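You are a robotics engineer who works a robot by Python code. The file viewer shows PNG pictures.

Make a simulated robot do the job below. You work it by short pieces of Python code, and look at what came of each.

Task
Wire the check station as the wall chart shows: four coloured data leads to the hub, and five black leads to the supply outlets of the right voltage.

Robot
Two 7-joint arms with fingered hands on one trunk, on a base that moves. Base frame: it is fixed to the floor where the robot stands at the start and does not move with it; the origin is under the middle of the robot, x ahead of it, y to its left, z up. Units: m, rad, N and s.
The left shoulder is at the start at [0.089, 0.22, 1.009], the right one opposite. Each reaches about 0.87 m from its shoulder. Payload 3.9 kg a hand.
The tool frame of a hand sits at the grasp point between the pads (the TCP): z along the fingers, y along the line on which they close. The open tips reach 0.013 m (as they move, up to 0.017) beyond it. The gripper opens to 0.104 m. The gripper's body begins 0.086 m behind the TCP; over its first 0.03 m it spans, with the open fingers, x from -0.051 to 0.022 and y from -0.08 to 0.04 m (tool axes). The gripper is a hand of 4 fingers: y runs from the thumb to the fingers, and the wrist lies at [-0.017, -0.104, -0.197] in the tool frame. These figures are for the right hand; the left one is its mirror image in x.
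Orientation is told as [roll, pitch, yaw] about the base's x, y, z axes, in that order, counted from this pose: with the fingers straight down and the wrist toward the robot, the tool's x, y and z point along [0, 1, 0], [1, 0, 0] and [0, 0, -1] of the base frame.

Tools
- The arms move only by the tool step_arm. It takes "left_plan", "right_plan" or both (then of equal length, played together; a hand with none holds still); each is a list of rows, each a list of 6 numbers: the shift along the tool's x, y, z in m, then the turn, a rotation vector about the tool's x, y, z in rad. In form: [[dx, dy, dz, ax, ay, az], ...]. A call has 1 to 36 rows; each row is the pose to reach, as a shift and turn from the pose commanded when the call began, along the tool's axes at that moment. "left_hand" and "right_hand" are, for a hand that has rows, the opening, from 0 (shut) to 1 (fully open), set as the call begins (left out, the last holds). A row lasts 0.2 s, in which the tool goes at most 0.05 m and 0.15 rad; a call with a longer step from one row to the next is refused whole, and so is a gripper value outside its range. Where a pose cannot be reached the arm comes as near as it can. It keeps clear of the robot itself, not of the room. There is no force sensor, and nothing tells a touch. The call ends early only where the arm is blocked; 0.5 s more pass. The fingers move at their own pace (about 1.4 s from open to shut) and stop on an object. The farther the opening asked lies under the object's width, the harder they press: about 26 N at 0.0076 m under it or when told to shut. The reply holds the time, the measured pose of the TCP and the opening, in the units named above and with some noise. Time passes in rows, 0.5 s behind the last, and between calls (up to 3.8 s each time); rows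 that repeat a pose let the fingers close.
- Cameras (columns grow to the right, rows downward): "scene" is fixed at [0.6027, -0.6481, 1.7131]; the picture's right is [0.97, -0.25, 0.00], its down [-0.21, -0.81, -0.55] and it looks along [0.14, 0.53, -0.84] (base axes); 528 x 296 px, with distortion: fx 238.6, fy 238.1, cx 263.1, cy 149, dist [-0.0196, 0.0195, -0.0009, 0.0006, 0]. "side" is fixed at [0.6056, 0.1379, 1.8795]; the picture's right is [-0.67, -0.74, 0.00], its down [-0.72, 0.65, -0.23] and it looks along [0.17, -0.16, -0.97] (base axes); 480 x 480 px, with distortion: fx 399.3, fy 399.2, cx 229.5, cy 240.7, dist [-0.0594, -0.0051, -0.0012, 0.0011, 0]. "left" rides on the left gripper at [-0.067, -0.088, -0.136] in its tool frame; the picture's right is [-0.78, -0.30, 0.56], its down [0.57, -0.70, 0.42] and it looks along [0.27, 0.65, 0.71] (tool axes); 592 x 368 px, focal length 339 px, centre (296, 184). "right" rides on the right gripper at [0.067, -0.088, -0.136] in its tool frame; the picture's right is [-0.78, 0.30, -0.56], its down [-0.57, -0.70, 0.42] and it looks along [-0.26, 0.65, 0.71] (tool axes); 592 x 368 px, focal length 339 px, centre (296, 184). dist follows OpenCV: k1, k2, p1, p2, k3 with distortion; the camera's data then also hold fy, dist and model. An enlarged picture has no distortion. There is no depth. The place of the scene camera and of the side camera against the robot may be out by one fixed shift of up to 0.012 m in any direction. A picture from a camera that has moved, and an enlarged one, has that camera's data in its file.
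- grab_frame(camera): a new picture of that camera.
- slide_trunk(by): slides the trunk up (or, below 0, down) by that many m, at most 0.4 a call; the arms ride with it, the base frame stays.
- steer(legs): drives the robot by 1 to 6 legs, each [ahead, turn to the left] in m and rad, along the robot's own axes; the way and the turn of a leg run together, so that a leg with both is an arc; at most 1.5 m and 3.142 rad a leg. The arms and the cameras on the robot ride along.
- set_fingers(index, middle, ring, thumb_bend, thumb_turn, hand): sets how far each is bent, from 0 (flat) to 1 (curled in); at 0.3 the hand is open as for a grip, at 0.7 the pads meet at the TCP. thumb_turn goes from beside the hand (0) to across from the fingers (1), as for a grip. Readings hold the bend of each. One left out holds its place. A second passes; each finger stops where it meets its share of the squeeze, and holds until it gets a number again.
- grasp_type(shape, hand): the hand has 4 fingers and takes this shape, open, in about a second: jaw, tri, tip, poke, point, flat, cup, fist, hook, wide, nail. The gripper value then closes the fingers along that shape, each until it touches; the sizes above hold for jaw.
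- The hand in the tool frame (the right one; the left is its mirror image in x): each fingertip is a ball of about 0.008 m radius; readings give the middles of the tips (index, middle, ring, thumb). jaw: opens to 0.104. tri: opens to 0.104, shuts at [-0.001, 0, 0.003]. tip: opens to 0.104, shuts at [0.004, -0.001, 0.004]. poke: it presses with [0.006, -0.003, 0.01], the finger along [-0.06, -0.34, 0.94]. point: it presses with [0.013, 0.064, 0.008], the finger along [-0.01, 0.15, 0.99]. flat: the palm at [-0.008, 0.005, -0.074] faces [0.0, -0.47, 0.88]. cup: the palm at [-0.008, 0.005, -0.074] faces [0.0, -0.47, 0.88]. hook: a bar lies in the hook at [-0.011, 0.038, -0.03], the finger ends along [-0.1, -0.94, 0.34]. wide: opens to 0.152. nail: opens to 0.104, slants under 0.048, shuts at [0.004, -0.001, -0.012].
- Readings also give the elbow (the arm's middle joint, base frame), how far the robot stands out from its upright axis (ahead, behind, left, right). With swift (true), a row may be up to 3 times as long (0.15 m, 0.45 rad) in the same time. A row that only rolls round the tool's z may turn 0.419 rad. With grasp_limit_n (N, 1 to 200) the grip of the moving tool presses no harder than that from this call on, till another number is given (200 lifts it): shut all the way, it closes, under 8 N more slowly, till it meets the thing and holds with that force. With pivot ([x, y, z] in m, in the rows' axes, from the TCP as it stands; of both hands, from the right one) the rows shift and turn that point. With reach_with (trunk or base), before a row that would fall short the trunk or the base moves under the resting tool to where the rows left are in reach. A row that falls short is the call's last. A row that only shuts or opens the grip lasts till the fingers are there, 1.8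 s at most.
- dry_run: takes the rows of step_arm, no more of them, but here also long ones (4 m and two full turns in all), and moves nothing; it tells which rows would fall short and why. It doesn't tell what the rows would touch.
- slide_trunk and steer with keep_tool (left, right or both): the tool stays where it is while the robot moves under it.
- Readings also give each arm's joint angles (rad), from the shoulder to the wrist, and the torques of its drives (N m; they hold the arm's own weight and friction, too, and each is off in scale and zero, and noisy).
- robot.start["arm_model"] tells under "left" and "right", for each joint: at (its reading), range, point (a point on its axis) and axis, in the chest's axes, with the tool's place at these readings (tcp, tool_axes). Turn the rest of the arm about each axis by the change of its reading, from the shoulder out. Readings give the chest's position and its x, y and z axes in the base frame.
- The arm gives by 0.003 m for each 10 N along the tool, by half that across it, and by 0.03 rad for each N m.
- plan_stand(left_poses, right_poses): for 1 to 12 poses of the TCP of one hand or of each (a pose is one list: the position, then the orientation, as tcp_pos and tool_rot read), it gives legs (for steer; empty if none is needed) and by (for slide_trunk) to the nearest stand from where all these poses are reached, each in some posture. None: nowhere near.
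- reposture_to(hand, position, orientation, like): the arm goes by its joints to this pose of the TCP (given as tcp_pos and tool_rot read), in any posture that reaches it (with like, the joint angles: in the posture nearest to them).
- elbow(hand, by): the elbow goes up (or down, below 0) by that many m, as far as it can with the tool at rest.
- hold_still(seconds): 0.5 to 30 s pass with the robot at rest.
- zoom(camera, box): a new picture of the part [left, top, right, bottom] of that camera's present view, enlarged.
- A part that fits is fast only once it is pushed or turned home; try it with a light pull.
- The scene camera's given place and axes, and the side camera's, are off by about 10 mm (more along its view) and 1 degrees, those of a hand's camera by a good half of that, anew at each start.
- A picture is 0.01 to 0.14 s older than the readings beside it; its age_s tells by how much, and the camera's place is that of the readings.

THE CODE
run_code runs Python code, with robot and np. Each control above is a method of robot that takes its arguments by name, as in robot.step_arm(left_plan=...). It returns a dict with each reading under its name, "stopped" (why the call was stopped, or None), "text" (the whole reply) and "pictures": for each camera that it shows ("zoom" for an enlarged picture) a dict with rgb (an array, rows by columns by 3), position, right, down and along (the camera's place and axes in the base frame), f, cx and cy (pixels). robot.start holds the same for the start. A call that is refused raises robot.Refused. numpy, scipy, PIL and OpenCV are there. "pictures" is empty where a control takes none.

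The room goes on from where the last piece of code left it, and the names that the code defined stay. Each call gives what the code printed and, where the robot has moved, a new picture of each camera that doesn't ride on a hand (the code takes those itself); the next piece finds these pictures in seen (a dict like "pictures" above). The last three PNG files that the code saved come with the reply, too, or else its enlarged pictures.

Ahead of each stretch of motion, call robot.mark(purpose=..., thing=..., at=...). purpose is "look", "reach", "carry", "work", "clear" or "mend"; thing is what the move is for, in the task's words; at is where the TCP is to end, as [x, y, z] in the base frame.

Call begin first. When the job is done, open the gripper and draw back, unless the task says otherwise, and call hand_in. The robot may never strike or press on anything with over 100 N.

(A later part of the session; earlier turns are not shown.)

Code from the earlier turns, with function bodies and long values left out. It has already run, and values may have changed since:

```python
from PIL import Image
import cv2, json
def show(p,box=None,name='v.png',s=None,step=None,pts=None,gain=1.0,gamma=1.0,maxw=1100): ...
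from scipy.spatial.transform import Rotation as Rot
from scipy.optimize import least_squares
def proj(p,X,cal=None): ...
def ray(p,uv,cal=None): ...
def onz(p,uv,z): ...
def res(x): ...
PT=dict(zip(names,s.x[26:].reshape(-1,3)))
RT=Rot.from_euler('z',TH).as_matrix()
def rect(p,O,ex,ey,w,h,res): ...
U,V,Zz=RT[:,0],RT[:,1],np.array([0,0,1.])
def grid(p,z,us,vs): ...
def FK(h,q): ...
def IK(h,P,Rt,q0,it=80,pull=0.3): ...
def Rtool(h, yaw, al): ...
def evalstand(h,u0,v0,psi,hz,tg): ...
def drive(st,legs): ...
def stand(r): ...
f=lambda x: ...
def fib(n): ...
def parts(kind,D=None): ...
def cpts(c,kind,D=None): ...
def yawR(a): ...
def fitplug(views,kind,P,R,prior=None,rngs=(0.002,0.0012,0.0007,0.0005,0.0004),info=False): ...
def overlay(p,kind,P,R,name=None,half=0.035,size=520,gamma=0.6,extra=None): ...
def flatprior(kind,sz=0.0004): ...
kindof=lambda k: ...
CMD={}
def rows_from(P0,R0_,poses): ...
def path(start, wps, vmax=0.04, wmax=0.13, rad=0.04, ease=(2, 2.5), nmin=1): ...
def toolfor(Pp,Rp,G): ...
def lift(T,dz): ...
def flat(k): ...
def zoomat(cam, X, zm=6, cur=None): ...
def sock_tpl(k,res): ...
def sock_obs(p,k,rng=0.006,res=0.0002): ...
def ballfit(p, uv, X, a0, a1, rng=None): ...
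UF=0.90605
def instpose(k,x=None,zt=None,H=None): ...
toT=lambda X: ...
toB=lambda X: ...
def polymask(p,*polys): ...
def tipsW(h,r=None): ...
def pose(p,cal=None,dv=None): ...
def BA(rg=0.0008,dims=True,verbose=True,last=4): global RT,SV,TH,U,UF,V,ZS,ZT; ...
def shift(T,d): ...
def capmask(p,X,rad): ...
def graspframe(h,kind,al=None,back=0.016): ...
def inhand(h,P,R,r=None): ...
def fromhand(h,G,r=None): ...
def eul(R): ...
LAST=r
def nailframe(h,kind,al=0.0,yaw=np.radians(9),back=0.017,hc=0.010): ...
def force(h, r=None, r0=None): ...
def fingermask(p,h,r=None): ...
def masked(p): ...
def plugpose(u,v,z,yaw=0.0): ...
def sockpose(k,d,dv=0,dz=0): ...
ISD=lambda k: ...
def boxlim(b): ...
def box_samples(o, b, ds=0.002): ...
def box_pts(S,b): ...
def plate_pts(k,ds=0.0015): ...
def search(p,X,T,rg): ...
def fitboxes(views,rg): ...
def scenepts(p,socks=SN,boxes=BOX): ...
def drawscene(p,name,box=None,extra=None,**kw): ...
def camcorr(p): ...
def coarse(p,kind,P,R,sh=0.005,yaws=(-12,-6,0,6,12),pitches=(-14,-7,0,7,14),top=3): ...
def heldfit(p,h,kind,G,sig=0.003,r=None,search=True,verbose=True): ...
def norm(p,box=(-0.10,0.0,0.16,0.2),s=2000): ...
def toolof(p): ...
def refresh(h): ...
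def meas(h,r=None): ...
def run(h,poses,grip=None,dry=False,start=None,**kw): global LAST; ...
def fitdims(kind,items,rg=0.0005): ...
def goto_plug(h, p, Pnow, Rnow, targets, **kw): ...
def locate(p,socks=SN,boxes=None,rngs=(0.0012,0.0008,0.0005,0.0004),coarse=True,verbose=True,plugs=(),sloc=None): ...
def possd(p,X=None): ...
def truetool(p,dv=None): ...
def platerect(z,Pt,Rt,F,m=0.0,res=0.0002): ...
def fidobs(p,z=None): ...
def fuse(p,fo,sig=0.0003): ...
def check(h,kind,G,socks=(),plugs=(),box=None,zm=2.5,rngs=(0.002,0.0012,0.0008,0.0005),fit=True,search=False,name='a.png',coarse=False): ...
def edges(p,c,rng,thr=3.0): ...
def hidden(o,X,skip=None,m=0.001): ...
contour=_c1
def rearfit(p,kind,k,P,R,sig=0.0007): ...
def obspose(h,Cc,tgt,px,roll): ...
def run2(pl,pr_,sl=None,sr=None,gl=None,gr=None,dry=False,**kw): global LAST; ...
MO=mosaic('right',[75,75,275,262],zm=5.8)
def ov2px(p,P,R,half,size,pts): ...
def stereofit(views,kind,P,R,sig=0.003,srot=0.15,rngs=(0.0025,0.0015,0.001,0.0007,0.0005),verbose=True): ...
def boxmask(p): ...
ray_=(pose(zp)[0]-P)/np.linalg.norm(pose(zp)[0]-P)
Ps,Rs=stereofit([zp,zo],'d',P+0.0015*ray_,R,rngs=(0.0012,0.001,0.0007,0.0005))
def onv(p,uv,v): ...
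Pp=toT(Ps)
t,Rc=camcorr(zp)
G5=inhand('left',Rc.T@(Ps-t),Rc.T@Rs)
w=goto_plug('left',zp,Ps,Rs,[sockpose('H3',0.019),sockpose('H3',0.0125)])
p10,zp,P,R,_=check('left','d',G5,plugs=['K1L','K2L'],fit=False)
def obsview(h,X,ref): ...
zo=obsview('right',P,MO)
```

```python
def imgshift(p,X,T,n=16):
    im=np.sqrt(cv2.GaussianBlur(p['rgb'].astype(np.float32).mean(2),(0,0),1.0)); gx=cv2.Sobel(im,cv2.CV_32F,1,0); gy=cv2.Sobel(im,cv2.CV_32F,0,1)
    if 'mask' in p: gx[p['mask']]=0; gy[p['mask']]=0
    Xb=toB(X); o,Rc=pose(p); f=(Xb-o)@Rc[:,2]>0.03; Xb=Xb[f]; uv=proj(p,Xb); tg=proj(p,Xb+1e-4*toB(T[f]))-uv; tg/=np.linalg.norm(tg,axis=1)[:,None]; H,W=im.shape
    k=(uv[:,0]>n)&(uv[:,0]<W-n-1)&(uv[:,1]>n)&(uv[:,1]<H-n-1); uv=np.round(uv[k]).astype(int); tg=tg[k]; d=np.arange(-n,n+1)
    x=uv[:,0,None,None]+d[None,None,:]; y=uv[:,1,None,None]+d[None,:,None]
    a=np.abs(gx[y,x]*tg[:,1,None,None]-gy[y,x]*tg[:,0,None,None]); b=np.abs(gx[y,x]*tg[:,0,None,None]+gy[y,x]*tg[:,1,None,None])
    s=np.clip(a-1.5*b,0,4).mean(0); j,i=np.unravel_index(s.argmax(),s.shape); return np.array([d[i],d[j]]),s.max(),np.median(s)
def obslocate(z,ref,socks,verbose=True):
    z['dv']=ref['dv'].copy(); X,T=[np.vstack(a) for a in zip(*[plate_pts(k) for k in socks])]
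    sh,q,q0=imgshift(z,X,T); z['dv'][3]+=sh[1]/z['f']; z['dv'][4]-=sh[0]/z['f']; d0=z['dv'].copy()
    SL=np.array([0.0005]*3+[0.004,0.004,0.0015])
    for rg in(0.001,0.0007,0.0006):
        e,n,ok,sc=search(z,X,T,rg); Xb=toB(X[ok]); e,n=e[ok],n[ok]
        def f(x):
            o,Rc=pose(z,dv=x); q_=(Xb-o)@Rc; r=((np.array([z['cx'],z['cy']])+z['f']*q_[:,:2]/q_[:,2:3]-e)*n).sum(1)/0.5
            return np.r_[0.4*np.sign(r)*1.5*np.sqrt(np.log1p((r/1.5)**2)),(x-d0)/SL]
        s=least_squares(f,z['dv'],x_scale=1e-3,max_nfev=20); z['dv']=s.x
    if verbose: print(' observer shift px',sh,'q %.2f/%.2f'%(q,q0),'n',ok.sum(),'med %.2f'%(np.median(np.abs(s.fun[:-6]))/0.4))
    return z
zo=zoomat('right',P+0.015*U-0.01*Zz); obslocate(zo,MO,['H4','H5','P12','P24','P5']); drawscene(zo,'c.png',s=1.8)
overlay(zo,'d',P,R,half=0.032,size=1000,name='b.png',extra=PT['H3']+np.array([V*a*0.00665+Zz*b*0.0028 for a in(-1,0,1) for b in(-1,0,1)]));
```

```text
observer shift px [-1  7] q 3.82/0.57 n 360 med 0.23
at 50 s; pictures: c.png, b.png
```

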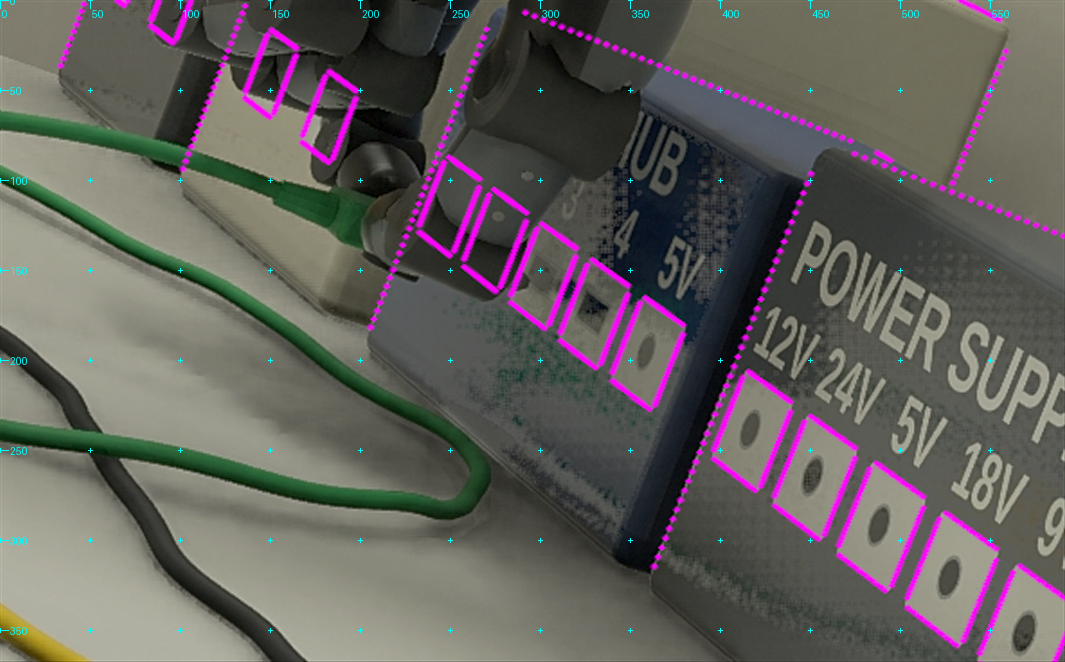

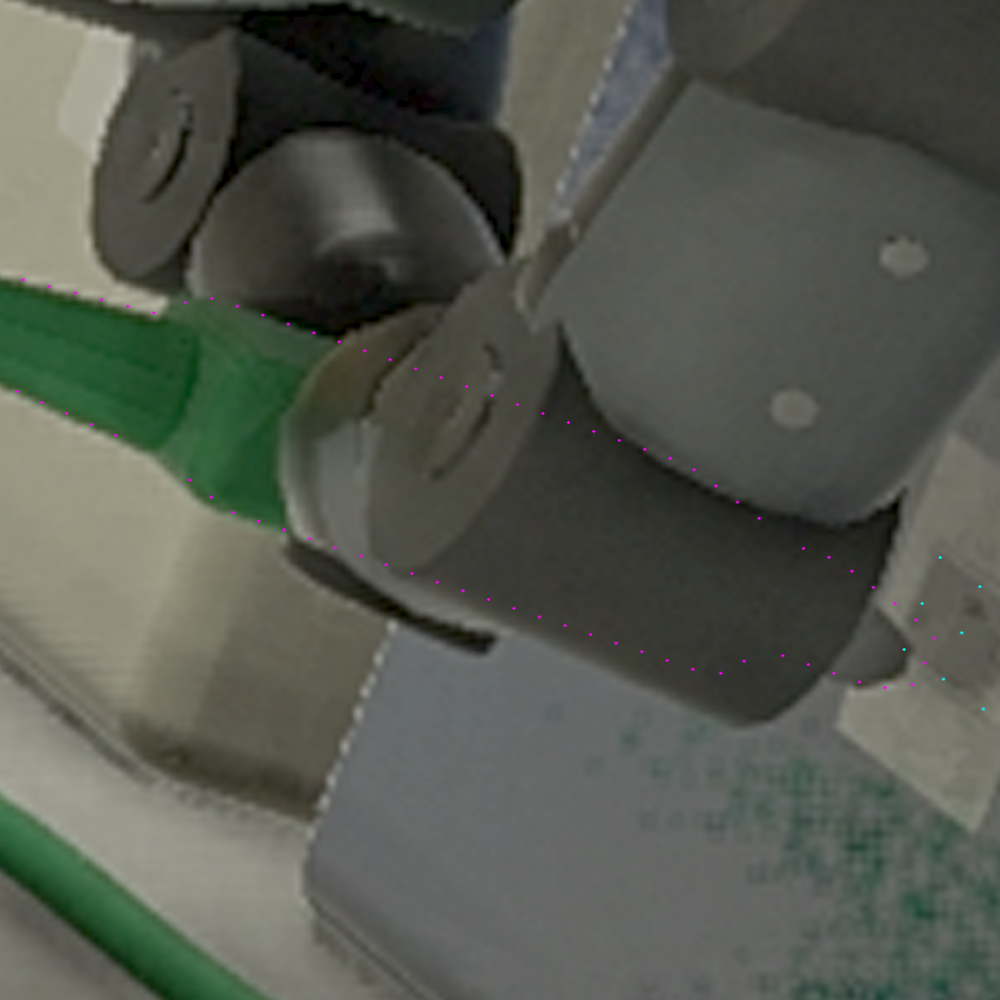

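```python
polymask(zo,ov2px(zo,P,R,0.032,1000,[(268,545),(268,420),(310,335),(430,290),(540,200),(1000,200),(915,520),(890,600),(845,680),(770,740),(720,735),(490,665)]))
boxmask(zp)
Ps,Rs=stereofit([zp,zo],'d',P,R,rngs=(0.0018,0.0012,0.001,0.0007,0.0005))
print(np.round(toT(Ps-P)*1e3,2))
Image.fromarray(np.hstack([overlay(masked(zp),'d',Ps,Rs,half=0.028,size=550),overlay(zo,'d',Ps,Rs,half=0.035,size=550)])).save('a.png')
drawscene(p10,'b.png')
```

```text
stereo [ 0.892  -0.1821  0.7883] [-0.4  0.8  0.3] tip [ 0.901  -0.182   0.7882] n 70 inl 0.99 sd [ 0.2  0.7  0.3 20.9  9.3 23.7]
[-0.41  0.72 -0.51]
at 50 s; pictures: a.png, b.png
```

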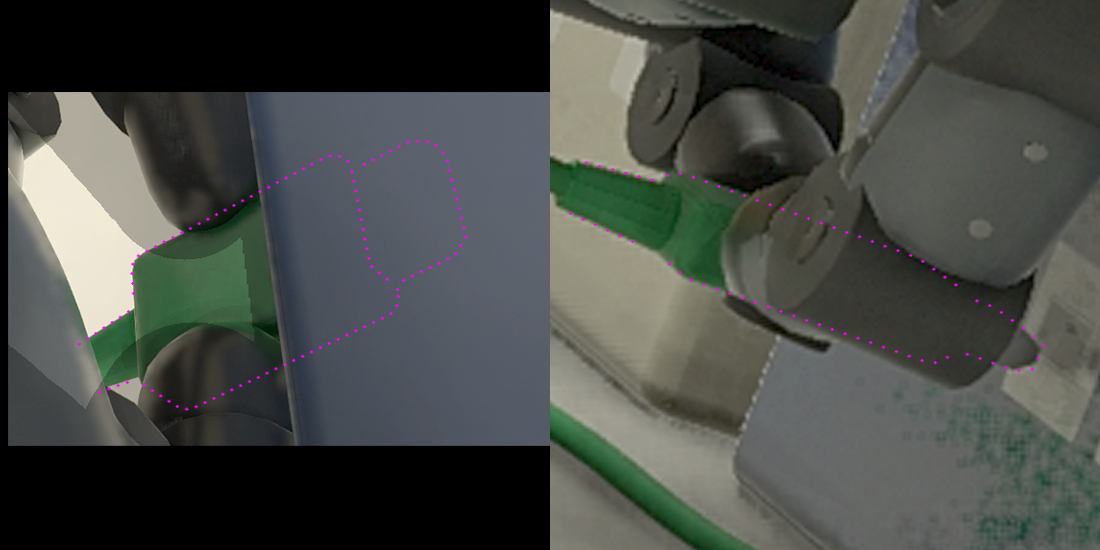

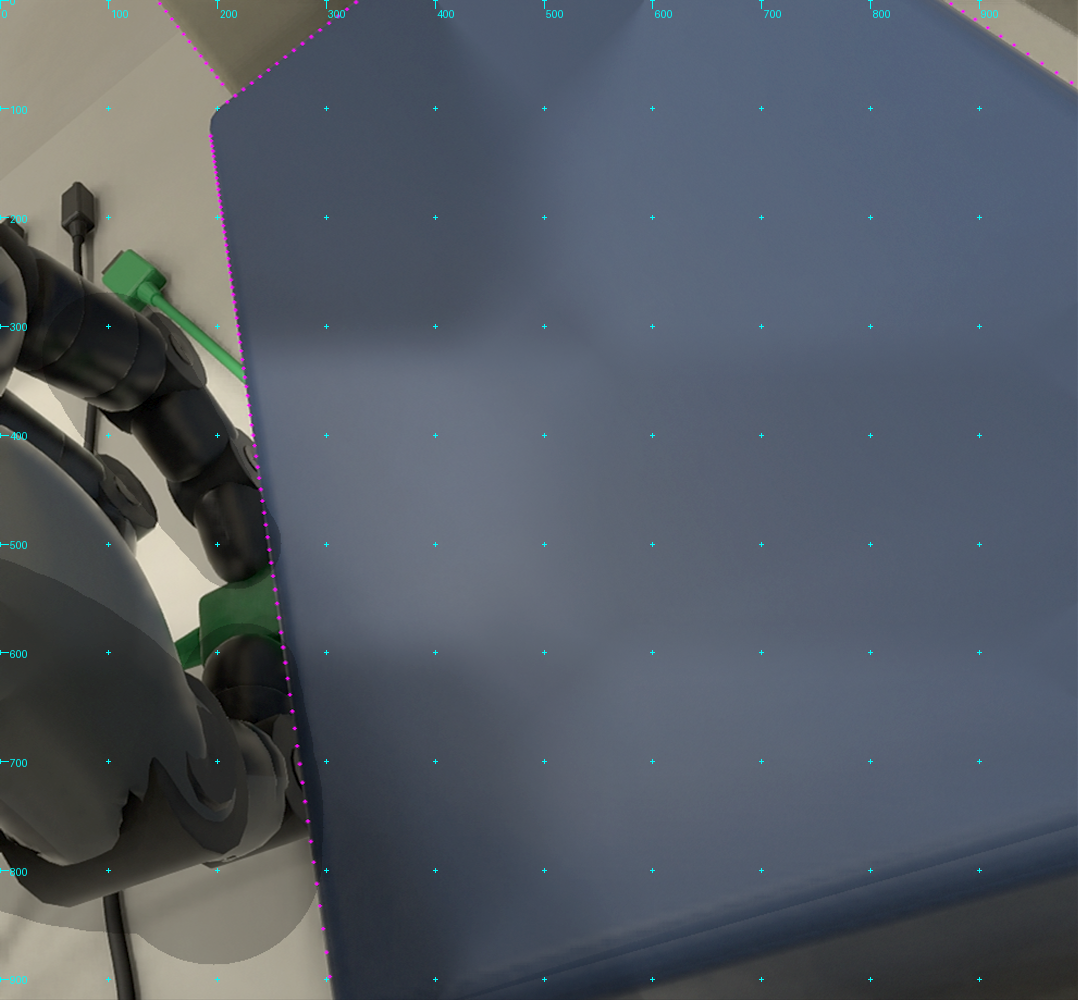

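```python
t,Rc=camcorr(zp); G6=inhand('left',Rc.T@(Ps-t),Rc.T@Rs)
C=CMD['left']; r=run('left',[shift(C,[0.001,0.001,0.0016]),shift(C,[0.0025,0.0012,0.0019])],start=C)
p11,zp,P,R,_=check('left','d',G6,plugs=['K1L'],fit=False,name=None)
zo=zoomat('right',P+0.015*U-0.01*Zz); obslocate(zo,MO,['H4','H5','P12','P24','P5'])
OM=lambda zo,P,R:polymask(zo,ov2px(zo,P,R,0.032,1000,[(280,545),(280,420),(322,335),(440,290),(550,200),(1000,200),(925,520),(900,600),(855,680),(780,740),(730,735),(500,665)]))
OM(zo,P,R); boxmask(zp)
Ps,Rs=stereofit([zp,zo],'d',P,R,srot=0.03,rngs=(0.0012,0.001,0.0007,0.0005))
Image.fromarray(np.hstack([overlay(masked(zp),'d',Ps,Rs,half=0.028,size=550),overlay(zo,'d',Ps,Rs,half=0.035,size=550)])).save('a.png')
```

```text
[left] rows 2 stopped None t 50.7 err(uvz) mm [-0.3 -0.4 -1.3] rot mrad [1. 4. 0.] w 0.0101 q [ 0.33  1.03 -0.57  1.08  0.58 -1.59  2.24]
 locate n 151 med 0.13 dv [-0.3 -0.2 -0.7 -0.4  0.3 -1.4] sd [0.2 0.5 0.4 1.5 1.  1.9] | at plug (uvz) [0.1  0.49 0.18]
 marker q 0.97 says uv shift [-0.37  0.97]
 fused dv [-0.4 -0.7 -0.1 -1.1  0.5 -2.1] at plug sd [0.09 0.26 0.15]
 plug (held as before) [ 0.8933 -0.1796  0.7908] [-0.4  0.7  0.4]
 observer shift px [-1  6] q 3.88/0.59 n 360 med 0.22
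 stereo [ 0.8933 -0.1797  0.7908] [-0.3  0.8  0.3] tip [ 0.9023 -0.1797  0.7907] n 75 inl 1.00 sd [ 0.1  0.5  0.2 16.9  8.1 16.6]
at 51 s; pictures: scene, side, a.png
```

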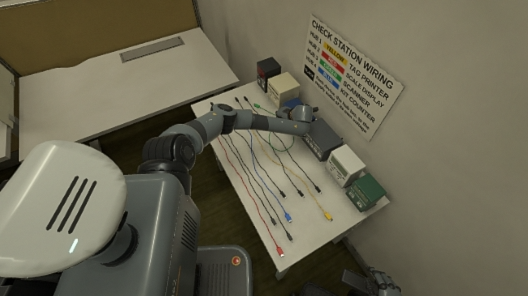

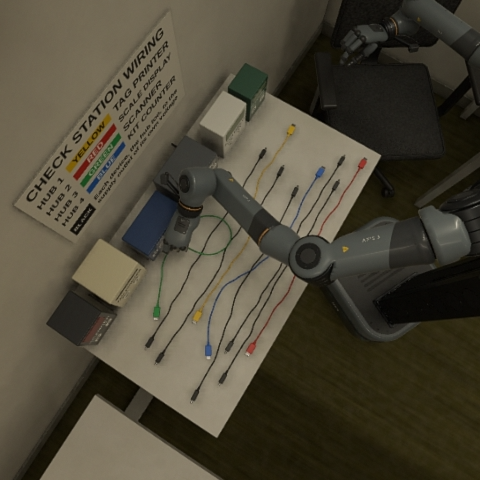

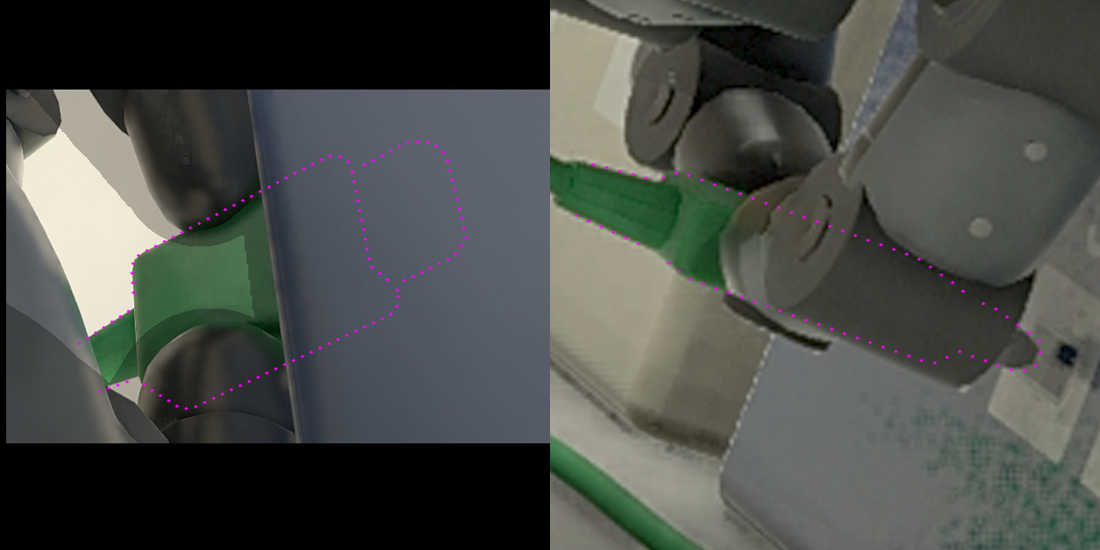

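```python
robot.mark(purpose='work',thing='green data lead',at=[float(v) for v in toolfor(PT['H3'],RT,G6)[0]])
rf=LAST; C=CMD['left']; r=run('left',[shift(C,[d,-0.0009,-0.0006]) for d in(0.002,0.004,0.006,0.008)],start=C); print('force',force('left',r,rf),r['left_fingertips'])
p12,zp,P,R,_=check('left','d',G6,plugs=['K1L'],fit=False,name=None)
zo=zoomat('right',P+0.015*U-0.01*Zz); obslocate(zo,MO,['H4','H5','P12','P24','P5'])
OM(zo,P,R); boxmask(zp)
Ps,Rs=stereofit([zp,zo],'d',P,R,srot=0.08,rngs=(0.0018,0.0012,0.001,0.0007,0.0005))
Image.fromarray(np.hstack([overlay(masked(zp),'d',Ps,Rs,half=0.028,size=550),overlay(zo,'d',Ps,Rs,half=0.035,size=550)])).save('a.png')
```

```text
[left] rows 4 stopped None t 51.7 err(uvz) mm [-2.3 -0.1 -0.4] rot mrad [3. 5. 3.] w 0.0100 q [ 0.37  1.01 -0.59  1.02  0.58 -1.58  2.22]
force [ 4.  -0.2  0.5] [[-0.0074, 0.0115, -0.0111], [0.0104, -0.0022, -0.0566], [0.0303, -0.0051, -0.0646], [-0.0006, -0.0157, -0.0126]]
 locate n 148 med 0.15 dv [ 0.1 -0.3 -0.6  0.3  1.7 -0. ] sd [0.2 0.5 0.4 1.5 1.  1.8] | at plug (uvz) [0.1  0.46 0.18]
 marker q 0.97 says uv shift [-0.39  1.46]
 fused dv [ 0.  -1.1  0.3 -1.1  1.8 -0.8] at plug sd [0.09 0.26 0.15]
 plug (held as before) [ 0.8999 -0.1797  0.7907] [-0.3  0.8  0.5]
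 observer shift px [-1  6] q 3.87/0.58 n 360 med 0.24
 stereo [ 0.8989 -0.1811  0.7912] [-0.3  0.8 -3.1] tip [ 0.9078 -0.1816  0.791 ] n 81 inl 0.98 sd [ 0.1  0.6  0.3 16.5 10.1 19.4]
at 52 s; pictures: scene, side, a.png
```

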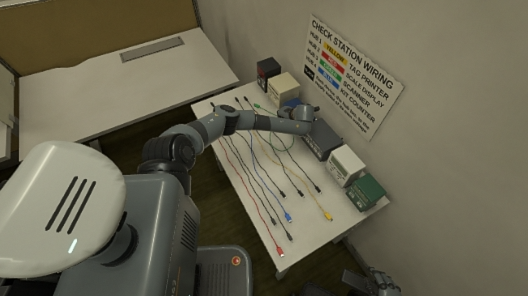

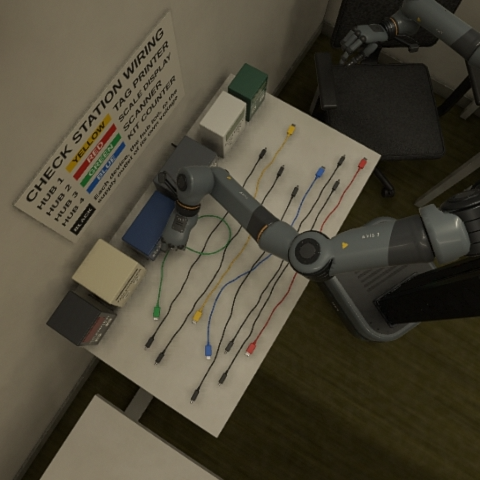

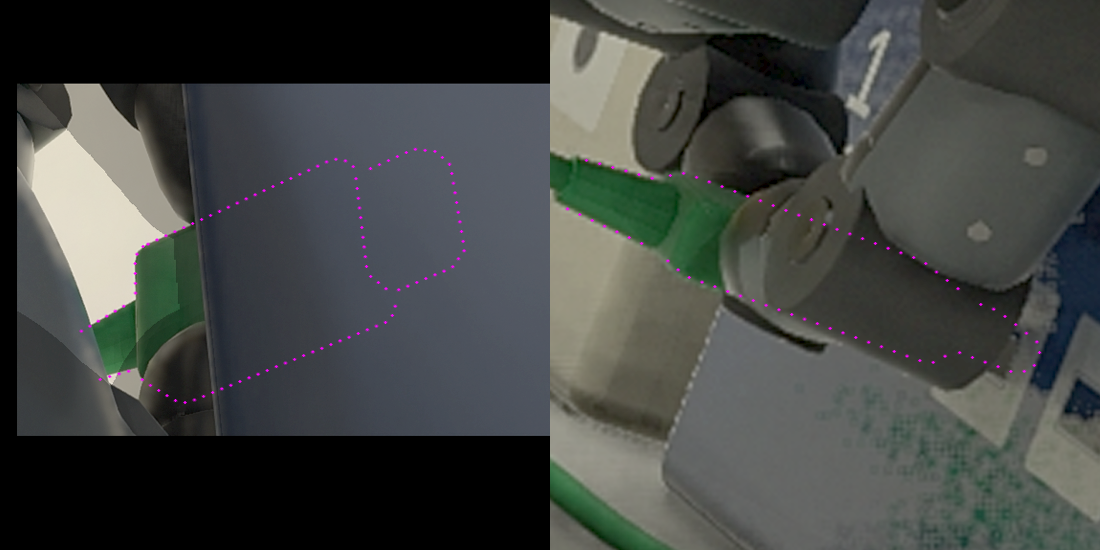

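```python
C=CMD['left']; r=run('left',[shift(C,d) for d in([0.0005,-0.001,-0.001],[0.002,-0.0015,-0.0013],[0.004,-0.002,-0.001],[0.006,-0.0028,-0.001])],start=C,grip=0,grasp_limit_n=18); print('force',force('left',r,rf),r['left_fingertips'])
def look2(G,srot=0.08):
    p,zp,P,R,_=check('left','d',G,plugs=['K1L'],fit=False,name=None)
    zo=zoomat('right',P+0.015*U-0.01*Zz); obslocate(zo,MO,['H5','P12','P24','P5'])
    OM(zo,P,R); boxmask(zp)
    Ps,Rs=stereofit([zp,zo],'d',P,R,srot=srot,rngs=(0.003,0.0018,0.0012,0.001,0.0007,0.0005))
    Image.fromarray(np.hstack([overlay(masked(zp),'d',Ps,Rs,half=0.028,size=550),overlay(zo,'d',Ps,Rs,half=0.035,size=550)])).save('a.png')
    return zp,zo,Ps,Rs
zp,zo,Ps,Rs=look2(G6)
```

```text
[left] rows 4 stopped None t 52.9 err(uvz) mm [-5.5  3.3  0.5] rot mrad [6. 4. 8.] w 0.0098 q [ 0.39  1.   -0.6   0.99  0.57 -1.57  2.21]
force [ 9.2 -2.4 -0.7] [[-0.0079, 0.0114, -0.0122], [0.0104, -0.0022, -0.0566], [0.0303, -0.0051, -0.0646], [0.0009, -0.0147, -0.0136]]
 locate n 149 med 0.19 dv [ 0.6  0.3 -0.4 -0.7  2.1  0.2] sd [0.2 0.5 0.4 1.5 1.  1.9] | at plug (uvz) [0.1  0.47 0.18]
 marker q 0.96 says uv shift [-0.32  1.45]
 fused dv [ 0.6 -0.5  0.4 -2.1  2.  -0.6] at plug sd [0.1  0.26 0.16]
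 plug (held as before) [ 0.9027 -0.1796  0.7899] [-0.2  0.8  0.8]
 observer shift px [-4  7] q 3.91/0.61 n 288 med 0.27
 stereo [ 0.9019 -0.1804  0.7906] [ 0.1 -0.1 -2.8] tip [ 0.9108 -0.1808  0.7906] n 53 inl 0.98 sd [ 0.2  1.5  0.3 21.1 11.4 42.2]
at 53 s; pictures: scene, side, a.png
```

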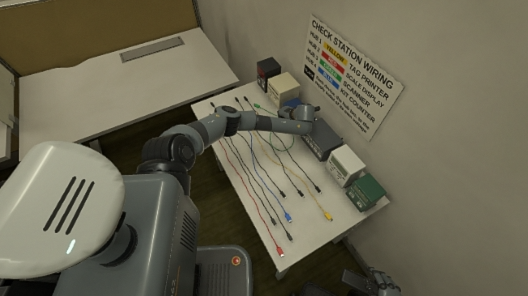

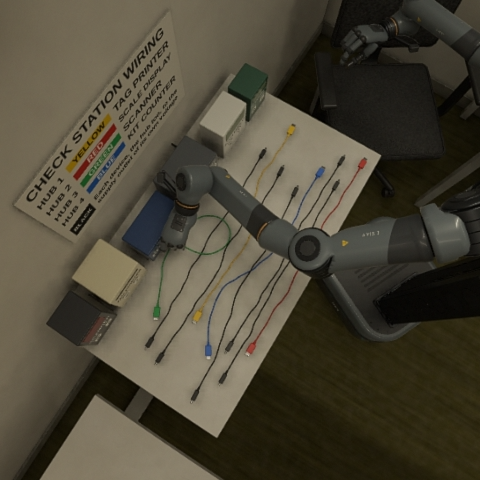

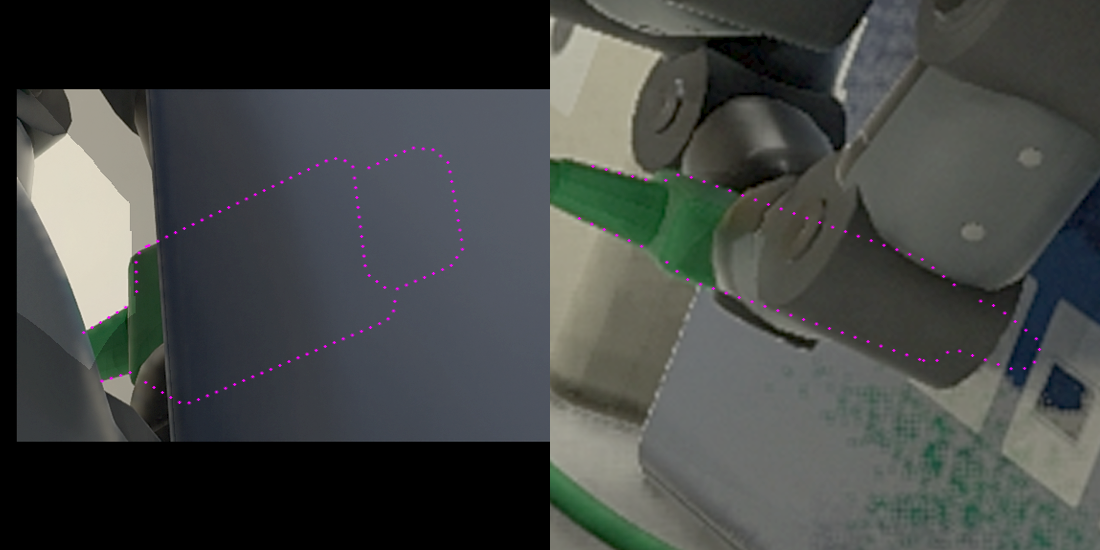

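```python
def boxmask(p,z=0.795):
    H,W=p['rgb'].shape[:2]; o,Rc=pose(p); yy,xx=np.mgrid[0:H:2,0:W:2]; d=np.stack([(xx-p['cx'])/p['f'],(yy-p['cy'])/p['f'],np.ones(xx.shape)],-1).reshape(-1,3)@Rc.T
    X=toT(o)+toT(d)*((z-o[2])/np.minimum(d[:,2],-1e-3))[:,None]; m=hidden(toT(o),X,m=-0.0002).reshape(xx.shape)
    p['mask']=p.get('mask',False)|(cv2.resize(m.astype(np.uint8),(W,H),interpolation=cv2.INTER_NEAREST)>0)
C=CMD['left']; r=run('left',[shift(C,d) for d in([0.002,-0.0006,0],[0.0045,-0.0012,0],[0.007,-0.002,0])],start=C); print('force',force('left',r,rf),r['left_fingertips'])
zp,zo,Ps,Rs=look2(G6)
overlay(zo,'d',Ps,Rs,half=0.04,size=1000,name='b.png');
```

```text
[left] rows 3 stopped None t 54.0 err(uvz) mm [-7.1  5.2  1.2] rot mrad [5. 3. 7.] w 0.0099 q [ 0.43  0.98 -0.61  0.94  0.57 -1.56  2.2 ]
force [11.9 -3.6 -0.5] [[-0.0079, 0.0114, -0.0122], [0.0104, -0.0022, -0.0566], [0.0303, -0.0051, -0.0646], [0.0016, -0.0145, -0.0132]]
 locate n 150 med 0.15 dv [ 1.5  0.5 -0.8 -2.   2.   0.7] sd [0.2 0.4 0.3 1.4 1.  1.7] | at plug (uvz) [0.09 0.36 0.16]
 marker q 0.96 says uv shift [-0.4   1.09]
 fused dv [ 1.5 -0.  -0.2 -2.7  2.4 -0.1] at plug sd [0.09 0.24 0.14]
 plug (held as before) [ 0.9089 -0.1807  0.7902] [-0.3  0.6  0.7]
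 observer shift px [-1  9] q 3.95/0.54 n 288 med 0.26
 stereo [ 0.9108 -0.1818  0.7914] [ 1.  -0.7 -0.4] tip [ 0.9198 -0.1818  0.7915] n 14 inl 1.00 sd [ 0.5  3.1  0.9 34.5 29.9 64.2]
at 54 s; pictures: scene, side, a.png, b.png
```

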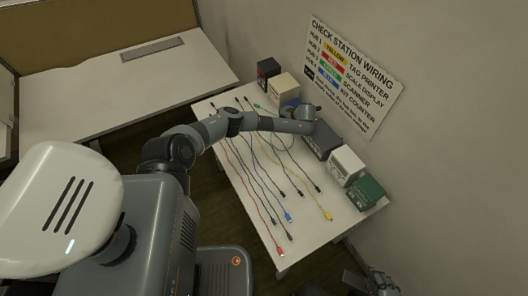

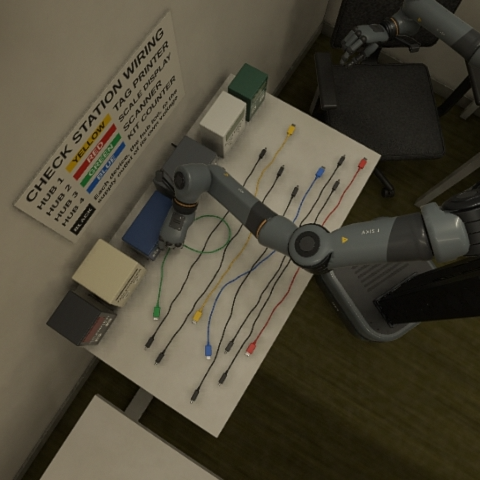

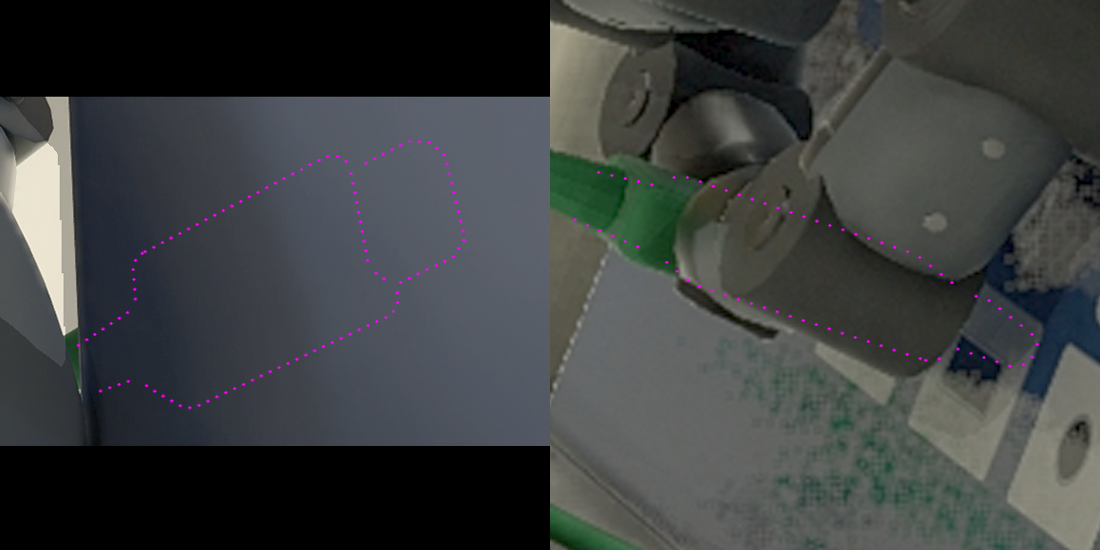

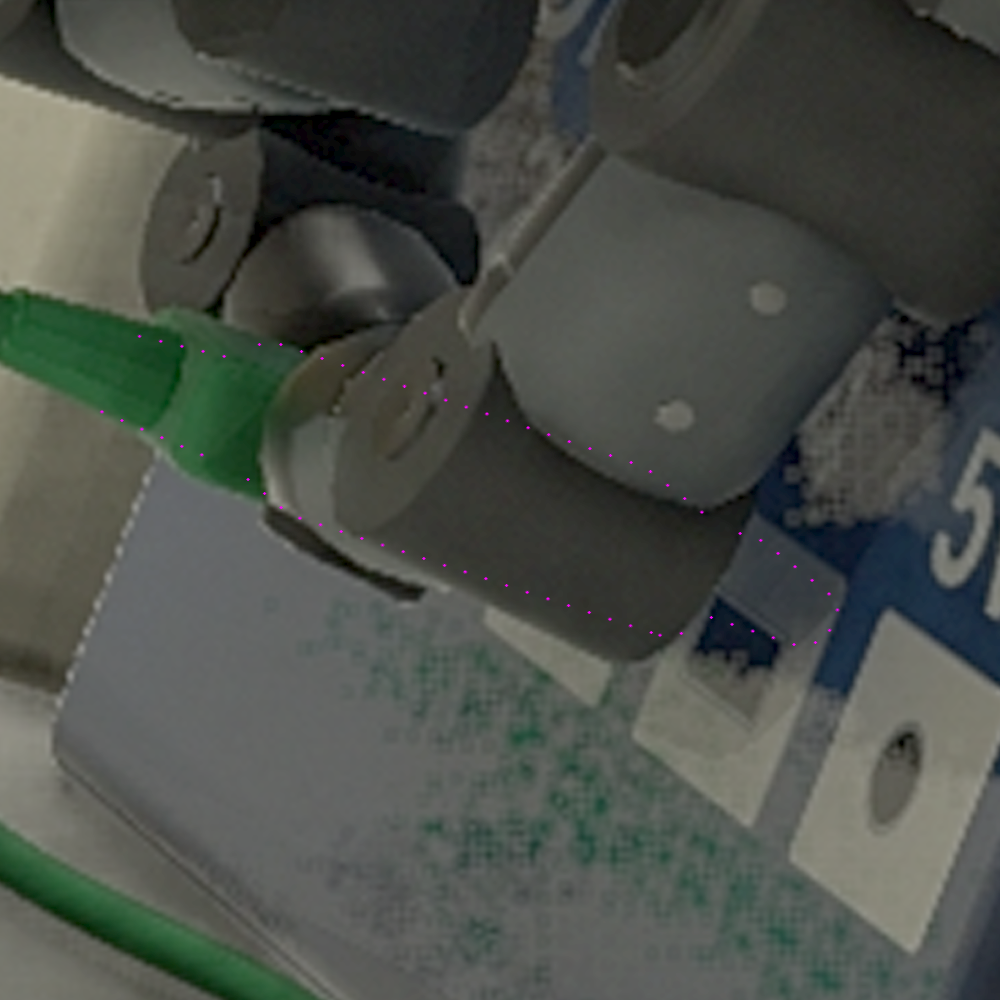

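```python
def depthfit(views,kind,k,us=np.arange(-0.012,0.0031,0.0015),verbose=True):
    best=None
    for du in us:
      for pit in(-5,0,5):
        Ri=RT@Rot.from_euler('y',pit,degrees=True).as_matrix(); Pi=PT[k]+U*(du+0.005)-0.005*Ri[:,0]; sc_=0
        for p in views:
            c,sc=contour(p,kind,Pi,Ri); e,ok=edges(p,c,max(1.5,0.0009*sc),thr=4); sc_+=ok.sum()
        if best is None or sc_>best[0]: best=(sc_,Pi,Ri)
    pr=lambda P,R:np.r_[toT(P+0.005*R[:,0]-PT[k])[1:]/0.0004,Rot.from_matrix(RT.T@R).as_rotvec()/[0.04,0.08,0.04]]
    Pn,Rn,inf=fitplug(views,kind,best[1],best[2],prior=pr,rngs=(0.0015,0.001,0.0007,0.0005),info=True)
    if verbose: print(' depth fit: shoulder',np.round(toT(Pn-PT[k])*1e3,1),eul(Rn),inf['n'],round(inf['inl'],2),np.round(inf['sd']*1e3,1))
    return Pn,Rn
def colormask(p,col):
    hsv=cv2.cvtColor(p['rgb'],cv2.COLOR_RGB2HSV); H,S=hsv[...,0].astype(int),hsv[...,1]
    m={'G':(H>45)&(H<85)&(S>90),'Y':(H>17)&(H<32)&(S>140),'R':((H<8)|(H>172))&(S>110),'B':(H>98)&(H<118)&(S>120)}[col]
    return m
polymask(zo,ov2px(zo,Ps,Rs,0.04,1000,[(250,520),(250,420),(295,345),(380,310),(480,200),(1000,200),(1000,1000),(500,700)]))
Pn,Rn=depthfit([zo],'d','H3'); overlay(zo,'d',Pn,Rn,half=0.04,size=1000,name='b.png');
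```

```text
depth fit: shoulder [-6.5 -0.   0.3] [-2.2  4.4  0.1] 22 1.0 [ 2.5  0.8  0.3 25.2 18.  39.9]
at 54 s; pictures: b.png
```

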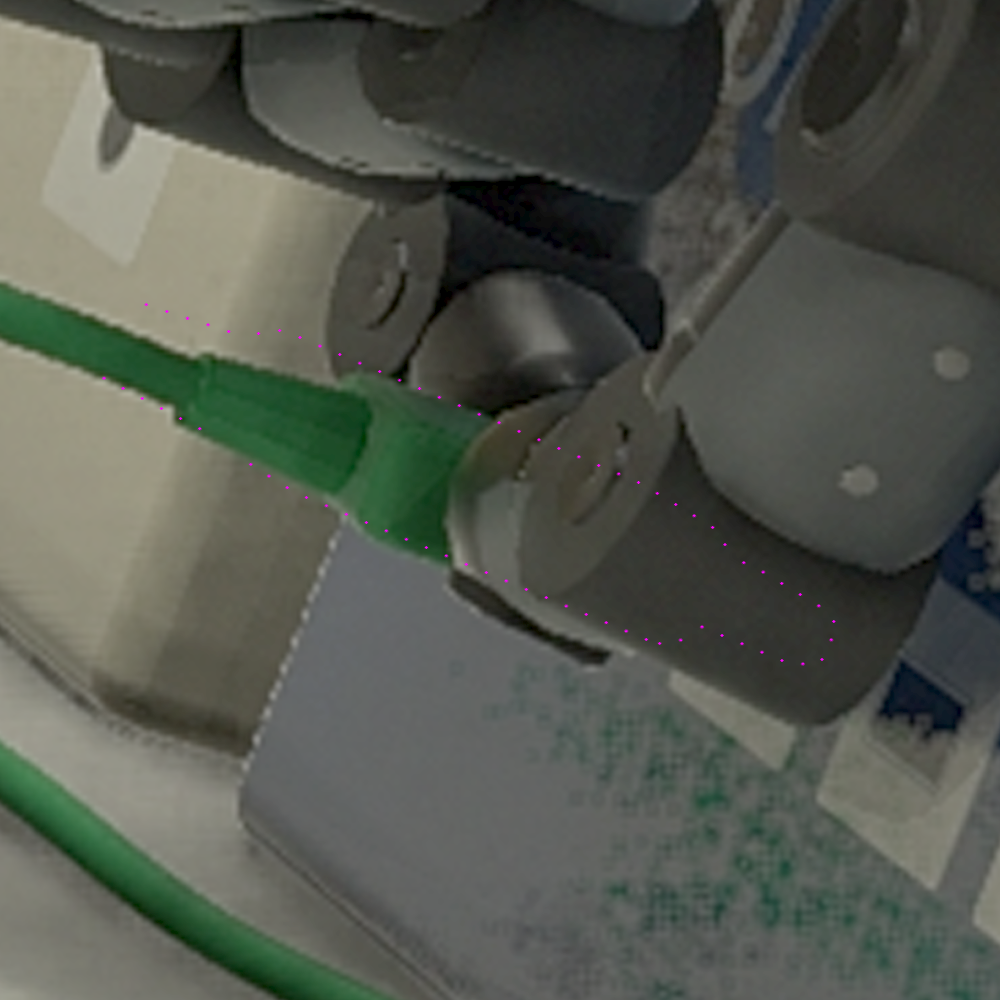

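```python
def grads(p):
    if 'gx' not in p:
        im=np.sqrt(cv2.GaussianBlur(p['rgb'].astype(np.float32),(0,0),1.0)); p['gx']=cv2.Sobel(im,cv2.CV_32F,1,0); p['gy']=cv2.Sobel(im,cv2.CV_32F,0,1)
    return p['gx'],p['gy']
def score(p,kind,P,R):
    c,sc=contour(p,kind,P,R); gx,gy=grads(p); H,W=gx.shape[:2]; x=np.clip(np.round(c[:,4]).astype(int),0,W-1); y=np.clip(np.round(c[:,5]).astype(int),0,H-1)
    a=np.linalg.norm(gx[y,x]*c[:,6:7]+gy[y,x]*c[:,7:8],axis=1); b=np.linalg.norm(-gx[y,x]*c[:,7:8]+gy[y,x]*c[:,6:7],axis=1); s=np.clip(a-1.5*b,0,5)
    if 'mask' in p: s=s*~p['mask'][y,x]
    return s.mean()
def depthfit(views,kind,k,us=np.arange(-0.010,0.0031,0.001),verbose=True):
    res=[]
    for du in us:
      for pit in(-6,-3,0,3,6):
       for dz in(-0.0005,0.0005):
        Ri=RT@Rot.from_euler('y',pit,degrees=True).as_matrix(); Pi=PT[k]+U*(du+0.005)-0.005*Ri[:,0]+dz*Zz
        res.append((sum(score(p,kind,Pi,Ri) for p in views),Pi,Ri))
    res.sort(key=lambda a:-a[0]); best=None
    pr=lambda P,R:np.r_[toT(P+0.005*R[:,0]-PT[k])[1:]/0.0004,Rot.from_matrix(RT.T@R).as_rotvec()/[0.04,0.08,0.03]]
    for _,Pi,Ri in res[:4]:
        Pn,Rn,inf=fitplug(views,kind,Pi,Ri,prior=pr,rngs=(0.0012,0.0008,0.0006,0.0005),info=True); s=sum(score(p,kind,Pn,Rn) for p in views)
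        if best is None or s>best[0]: best=(s,Pn,Rn,inf)
    s,Pn,Rn,inf=best
    if verbose: print(' depth fit: shoulder',np.round(toT(Pn-PT[k])*1e3,1),eul(Rn),inf['n'],round(inf['inl'],2),np.round(inf['sd']*1e3,1),'score %.2f'%s)
    return Pn,Rn
Pn,Rn=depthfit([zo],'d','H3'); overlay(zo,'d',Pn,Rn,half=0.04,size=1000,name='b.png');
```

```text
depth fit: shoulder [-0.3  0.   0.3] [0.2 2.  0.2] 40 0.97 [ 0.5  0.5  0.3 17.6 10.3 28.7] score 1.27
at 54 s; pictures: b.png
```

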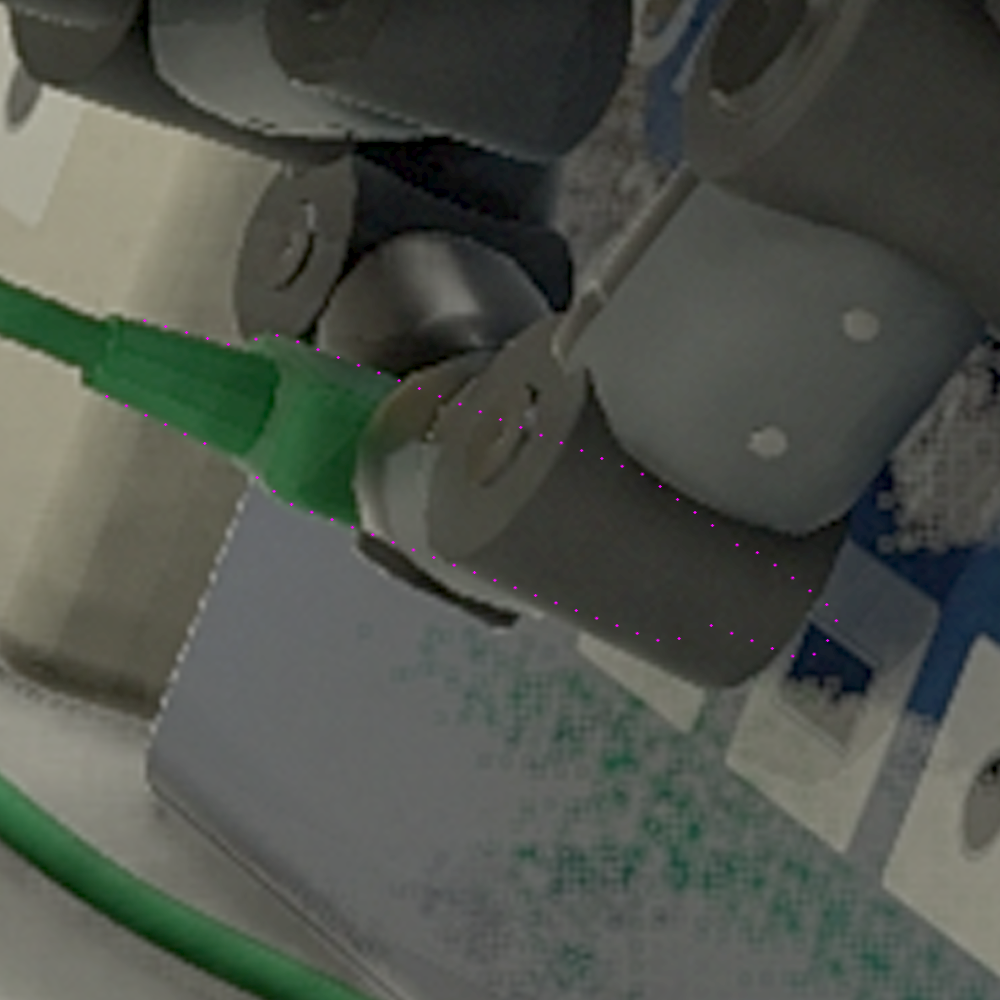

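```python
C=CMD['left']; r=run('left',[shift(C,[0.0015,-0.0005,0]),shift(C,[0.003,-0.001,0])],start=C); print('force',force('left',r,rf),r['left_fingertips'])
def obsdepth(k,kind,socks,polyfn=None,name='b.png',h='right',ref=None):
    zo=zoomat(h,PT[k]-0.01*Zz); obslocate(zo,ref or MO,socks,verbose=False)
    if polyfn: polyfn(zo)
    Pn,Rn=depthfit([zo],kind,k); im=overlay(zo,kind,Pn,Rn,half=0.04,size=550); return zo,Pn,Rn,im
pf=lambda z: polymask(z,ov2px(z,PT['H3'],RT,0.04,1000,[(340,550),(340,440),(385,370),(470,330),(570,200),(1000,200),(1000,1000),(600,750)]))
zo,Pn,Rn,a=obsdepth('H3','d',['H5','P12','P24','P5'],pf)
C=CMD['left']; r=run('left',[shift(C,d) for d in([-0.006,0.002,0],[-0.012,0.004,0],[-0.016,0.006,0])],start=C); print('force',force('left',r,rf),r['left_fingertips'])
zo,Pn,Rn,b=obsdepth('H3','d',['H5','P12','P24','P5'],pf)
Image.fromarray(np.hstack([a,b])).save('a.png')
```

```text
[left] rows 2 stopped None t 54.9 err(uvz) mm [-8.9  4.7 -0.7] rot mrad [3. 1. 5.] w 0.0095 q [ 0.44  0.97 -0.62  0.92  0.56 -1.55  2.19]
force [16.6 -4.2 -0.2] [[-0.0081, 0.0111, -0.0108], [0.0104, -0.0022, -0.0566], [0.0303, -0.0051, -0.0646], [0.0039, -0.0156, -0.0127]]
 depth fit: shoulder [0.5 0.  0.3] [0.3 2.1 0. ] 41 1.0 [ 0.5  0.5  0.3 21.  10.4 29. ] score 1.23
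[left] rows 3 stopped None t 56.0 err(uvz) mm [ 3.9 -1.1 -1. ] rot mrad [ 0.  2. -1.] w 0.0091 q [ 0.38  1.   -0.58  1.01  0.56 -1.57  2.21]
force [-9.  -0.5  1.5] [[-0.0081, 0.0111, -0.0108], [0.0104, -0.0022, -0.0566], [0.0303, -0.0051, -0.0646], [0.0004, -0.0153, -0.0128]]
 depth fit: shoulder [0.5 0.  0.1] [ 0.2 -0.9  0.2] 39 1.0 [ 0.4  0.5  0.3 19.9 10.6 28.3] score 1.33
at 56 s; pictures: scene, side, a.png
```

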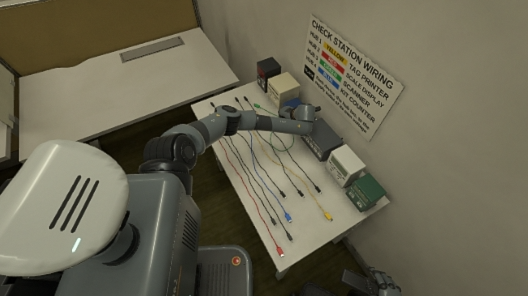

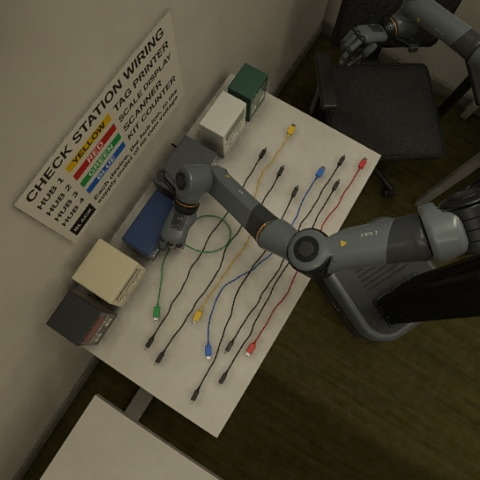

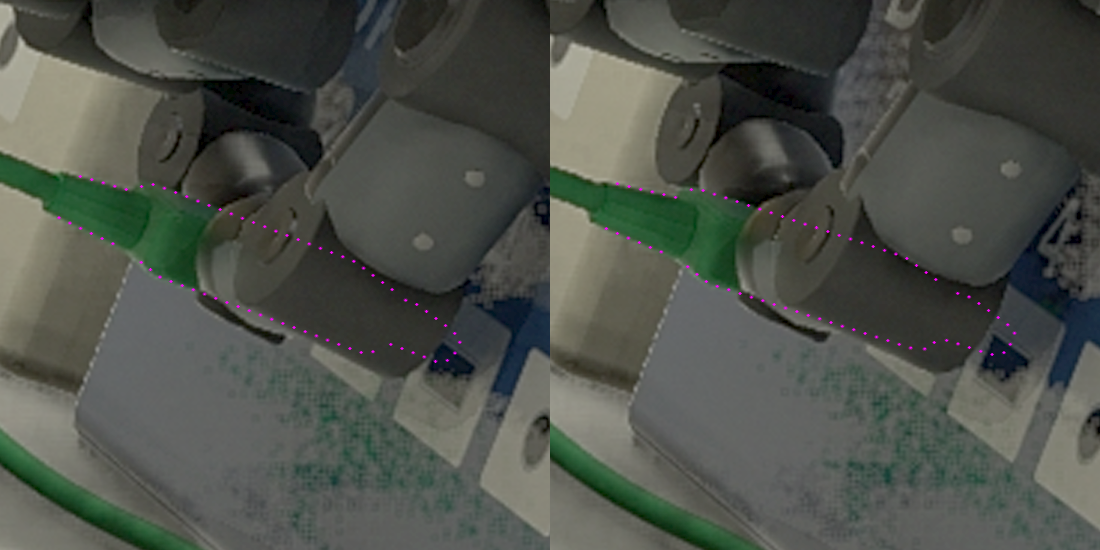

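```python
zw=zoomat('right',PT['H3']+0.06*Zz,zm=3.2); zw['dv']=zo['dv']
g={}
for z in(0.835,0.845,0.875,0.89,0.9):
    for v in(-0.04,-0.08): g['%.3f/%.2f'%(z,v)]=np.array([proj(zw,toB([u,toT(PT['H3'])[1]+v,z])) for u in(UF,UF+0.08)])
g['f']=np.array([proj(zw,toB([UF,toT(PT['H3'])[1]-0.05,z])) for z in(0.79,0.95)])
show(zw,box=[130,0,500,330],name='a.png',gamma=0.55,pts=g)
zc=zoomat('right',pose(zp)[0]); zc['dv']=zo['dv']; o=pose(p12)[0]; o=pose(refresh('left'))[0]
show(zc,name='b.png',gamma=0.55,s=1.8,pts={'cam':proj(zc,o),'-20':proj(zc,o-0.02*Zz),'l':np.array([proj(zc,o-0.02*Zz+U*a) for a in(-0.03,0.03)])})
zt=zoomat('side',PT['H3']+0.08*Zz-0.03*V); show(zt,name='c.png',gamma=0.6,s=2)
```

```text
at 56 s; pictures: a.png, b.png, c.png
```

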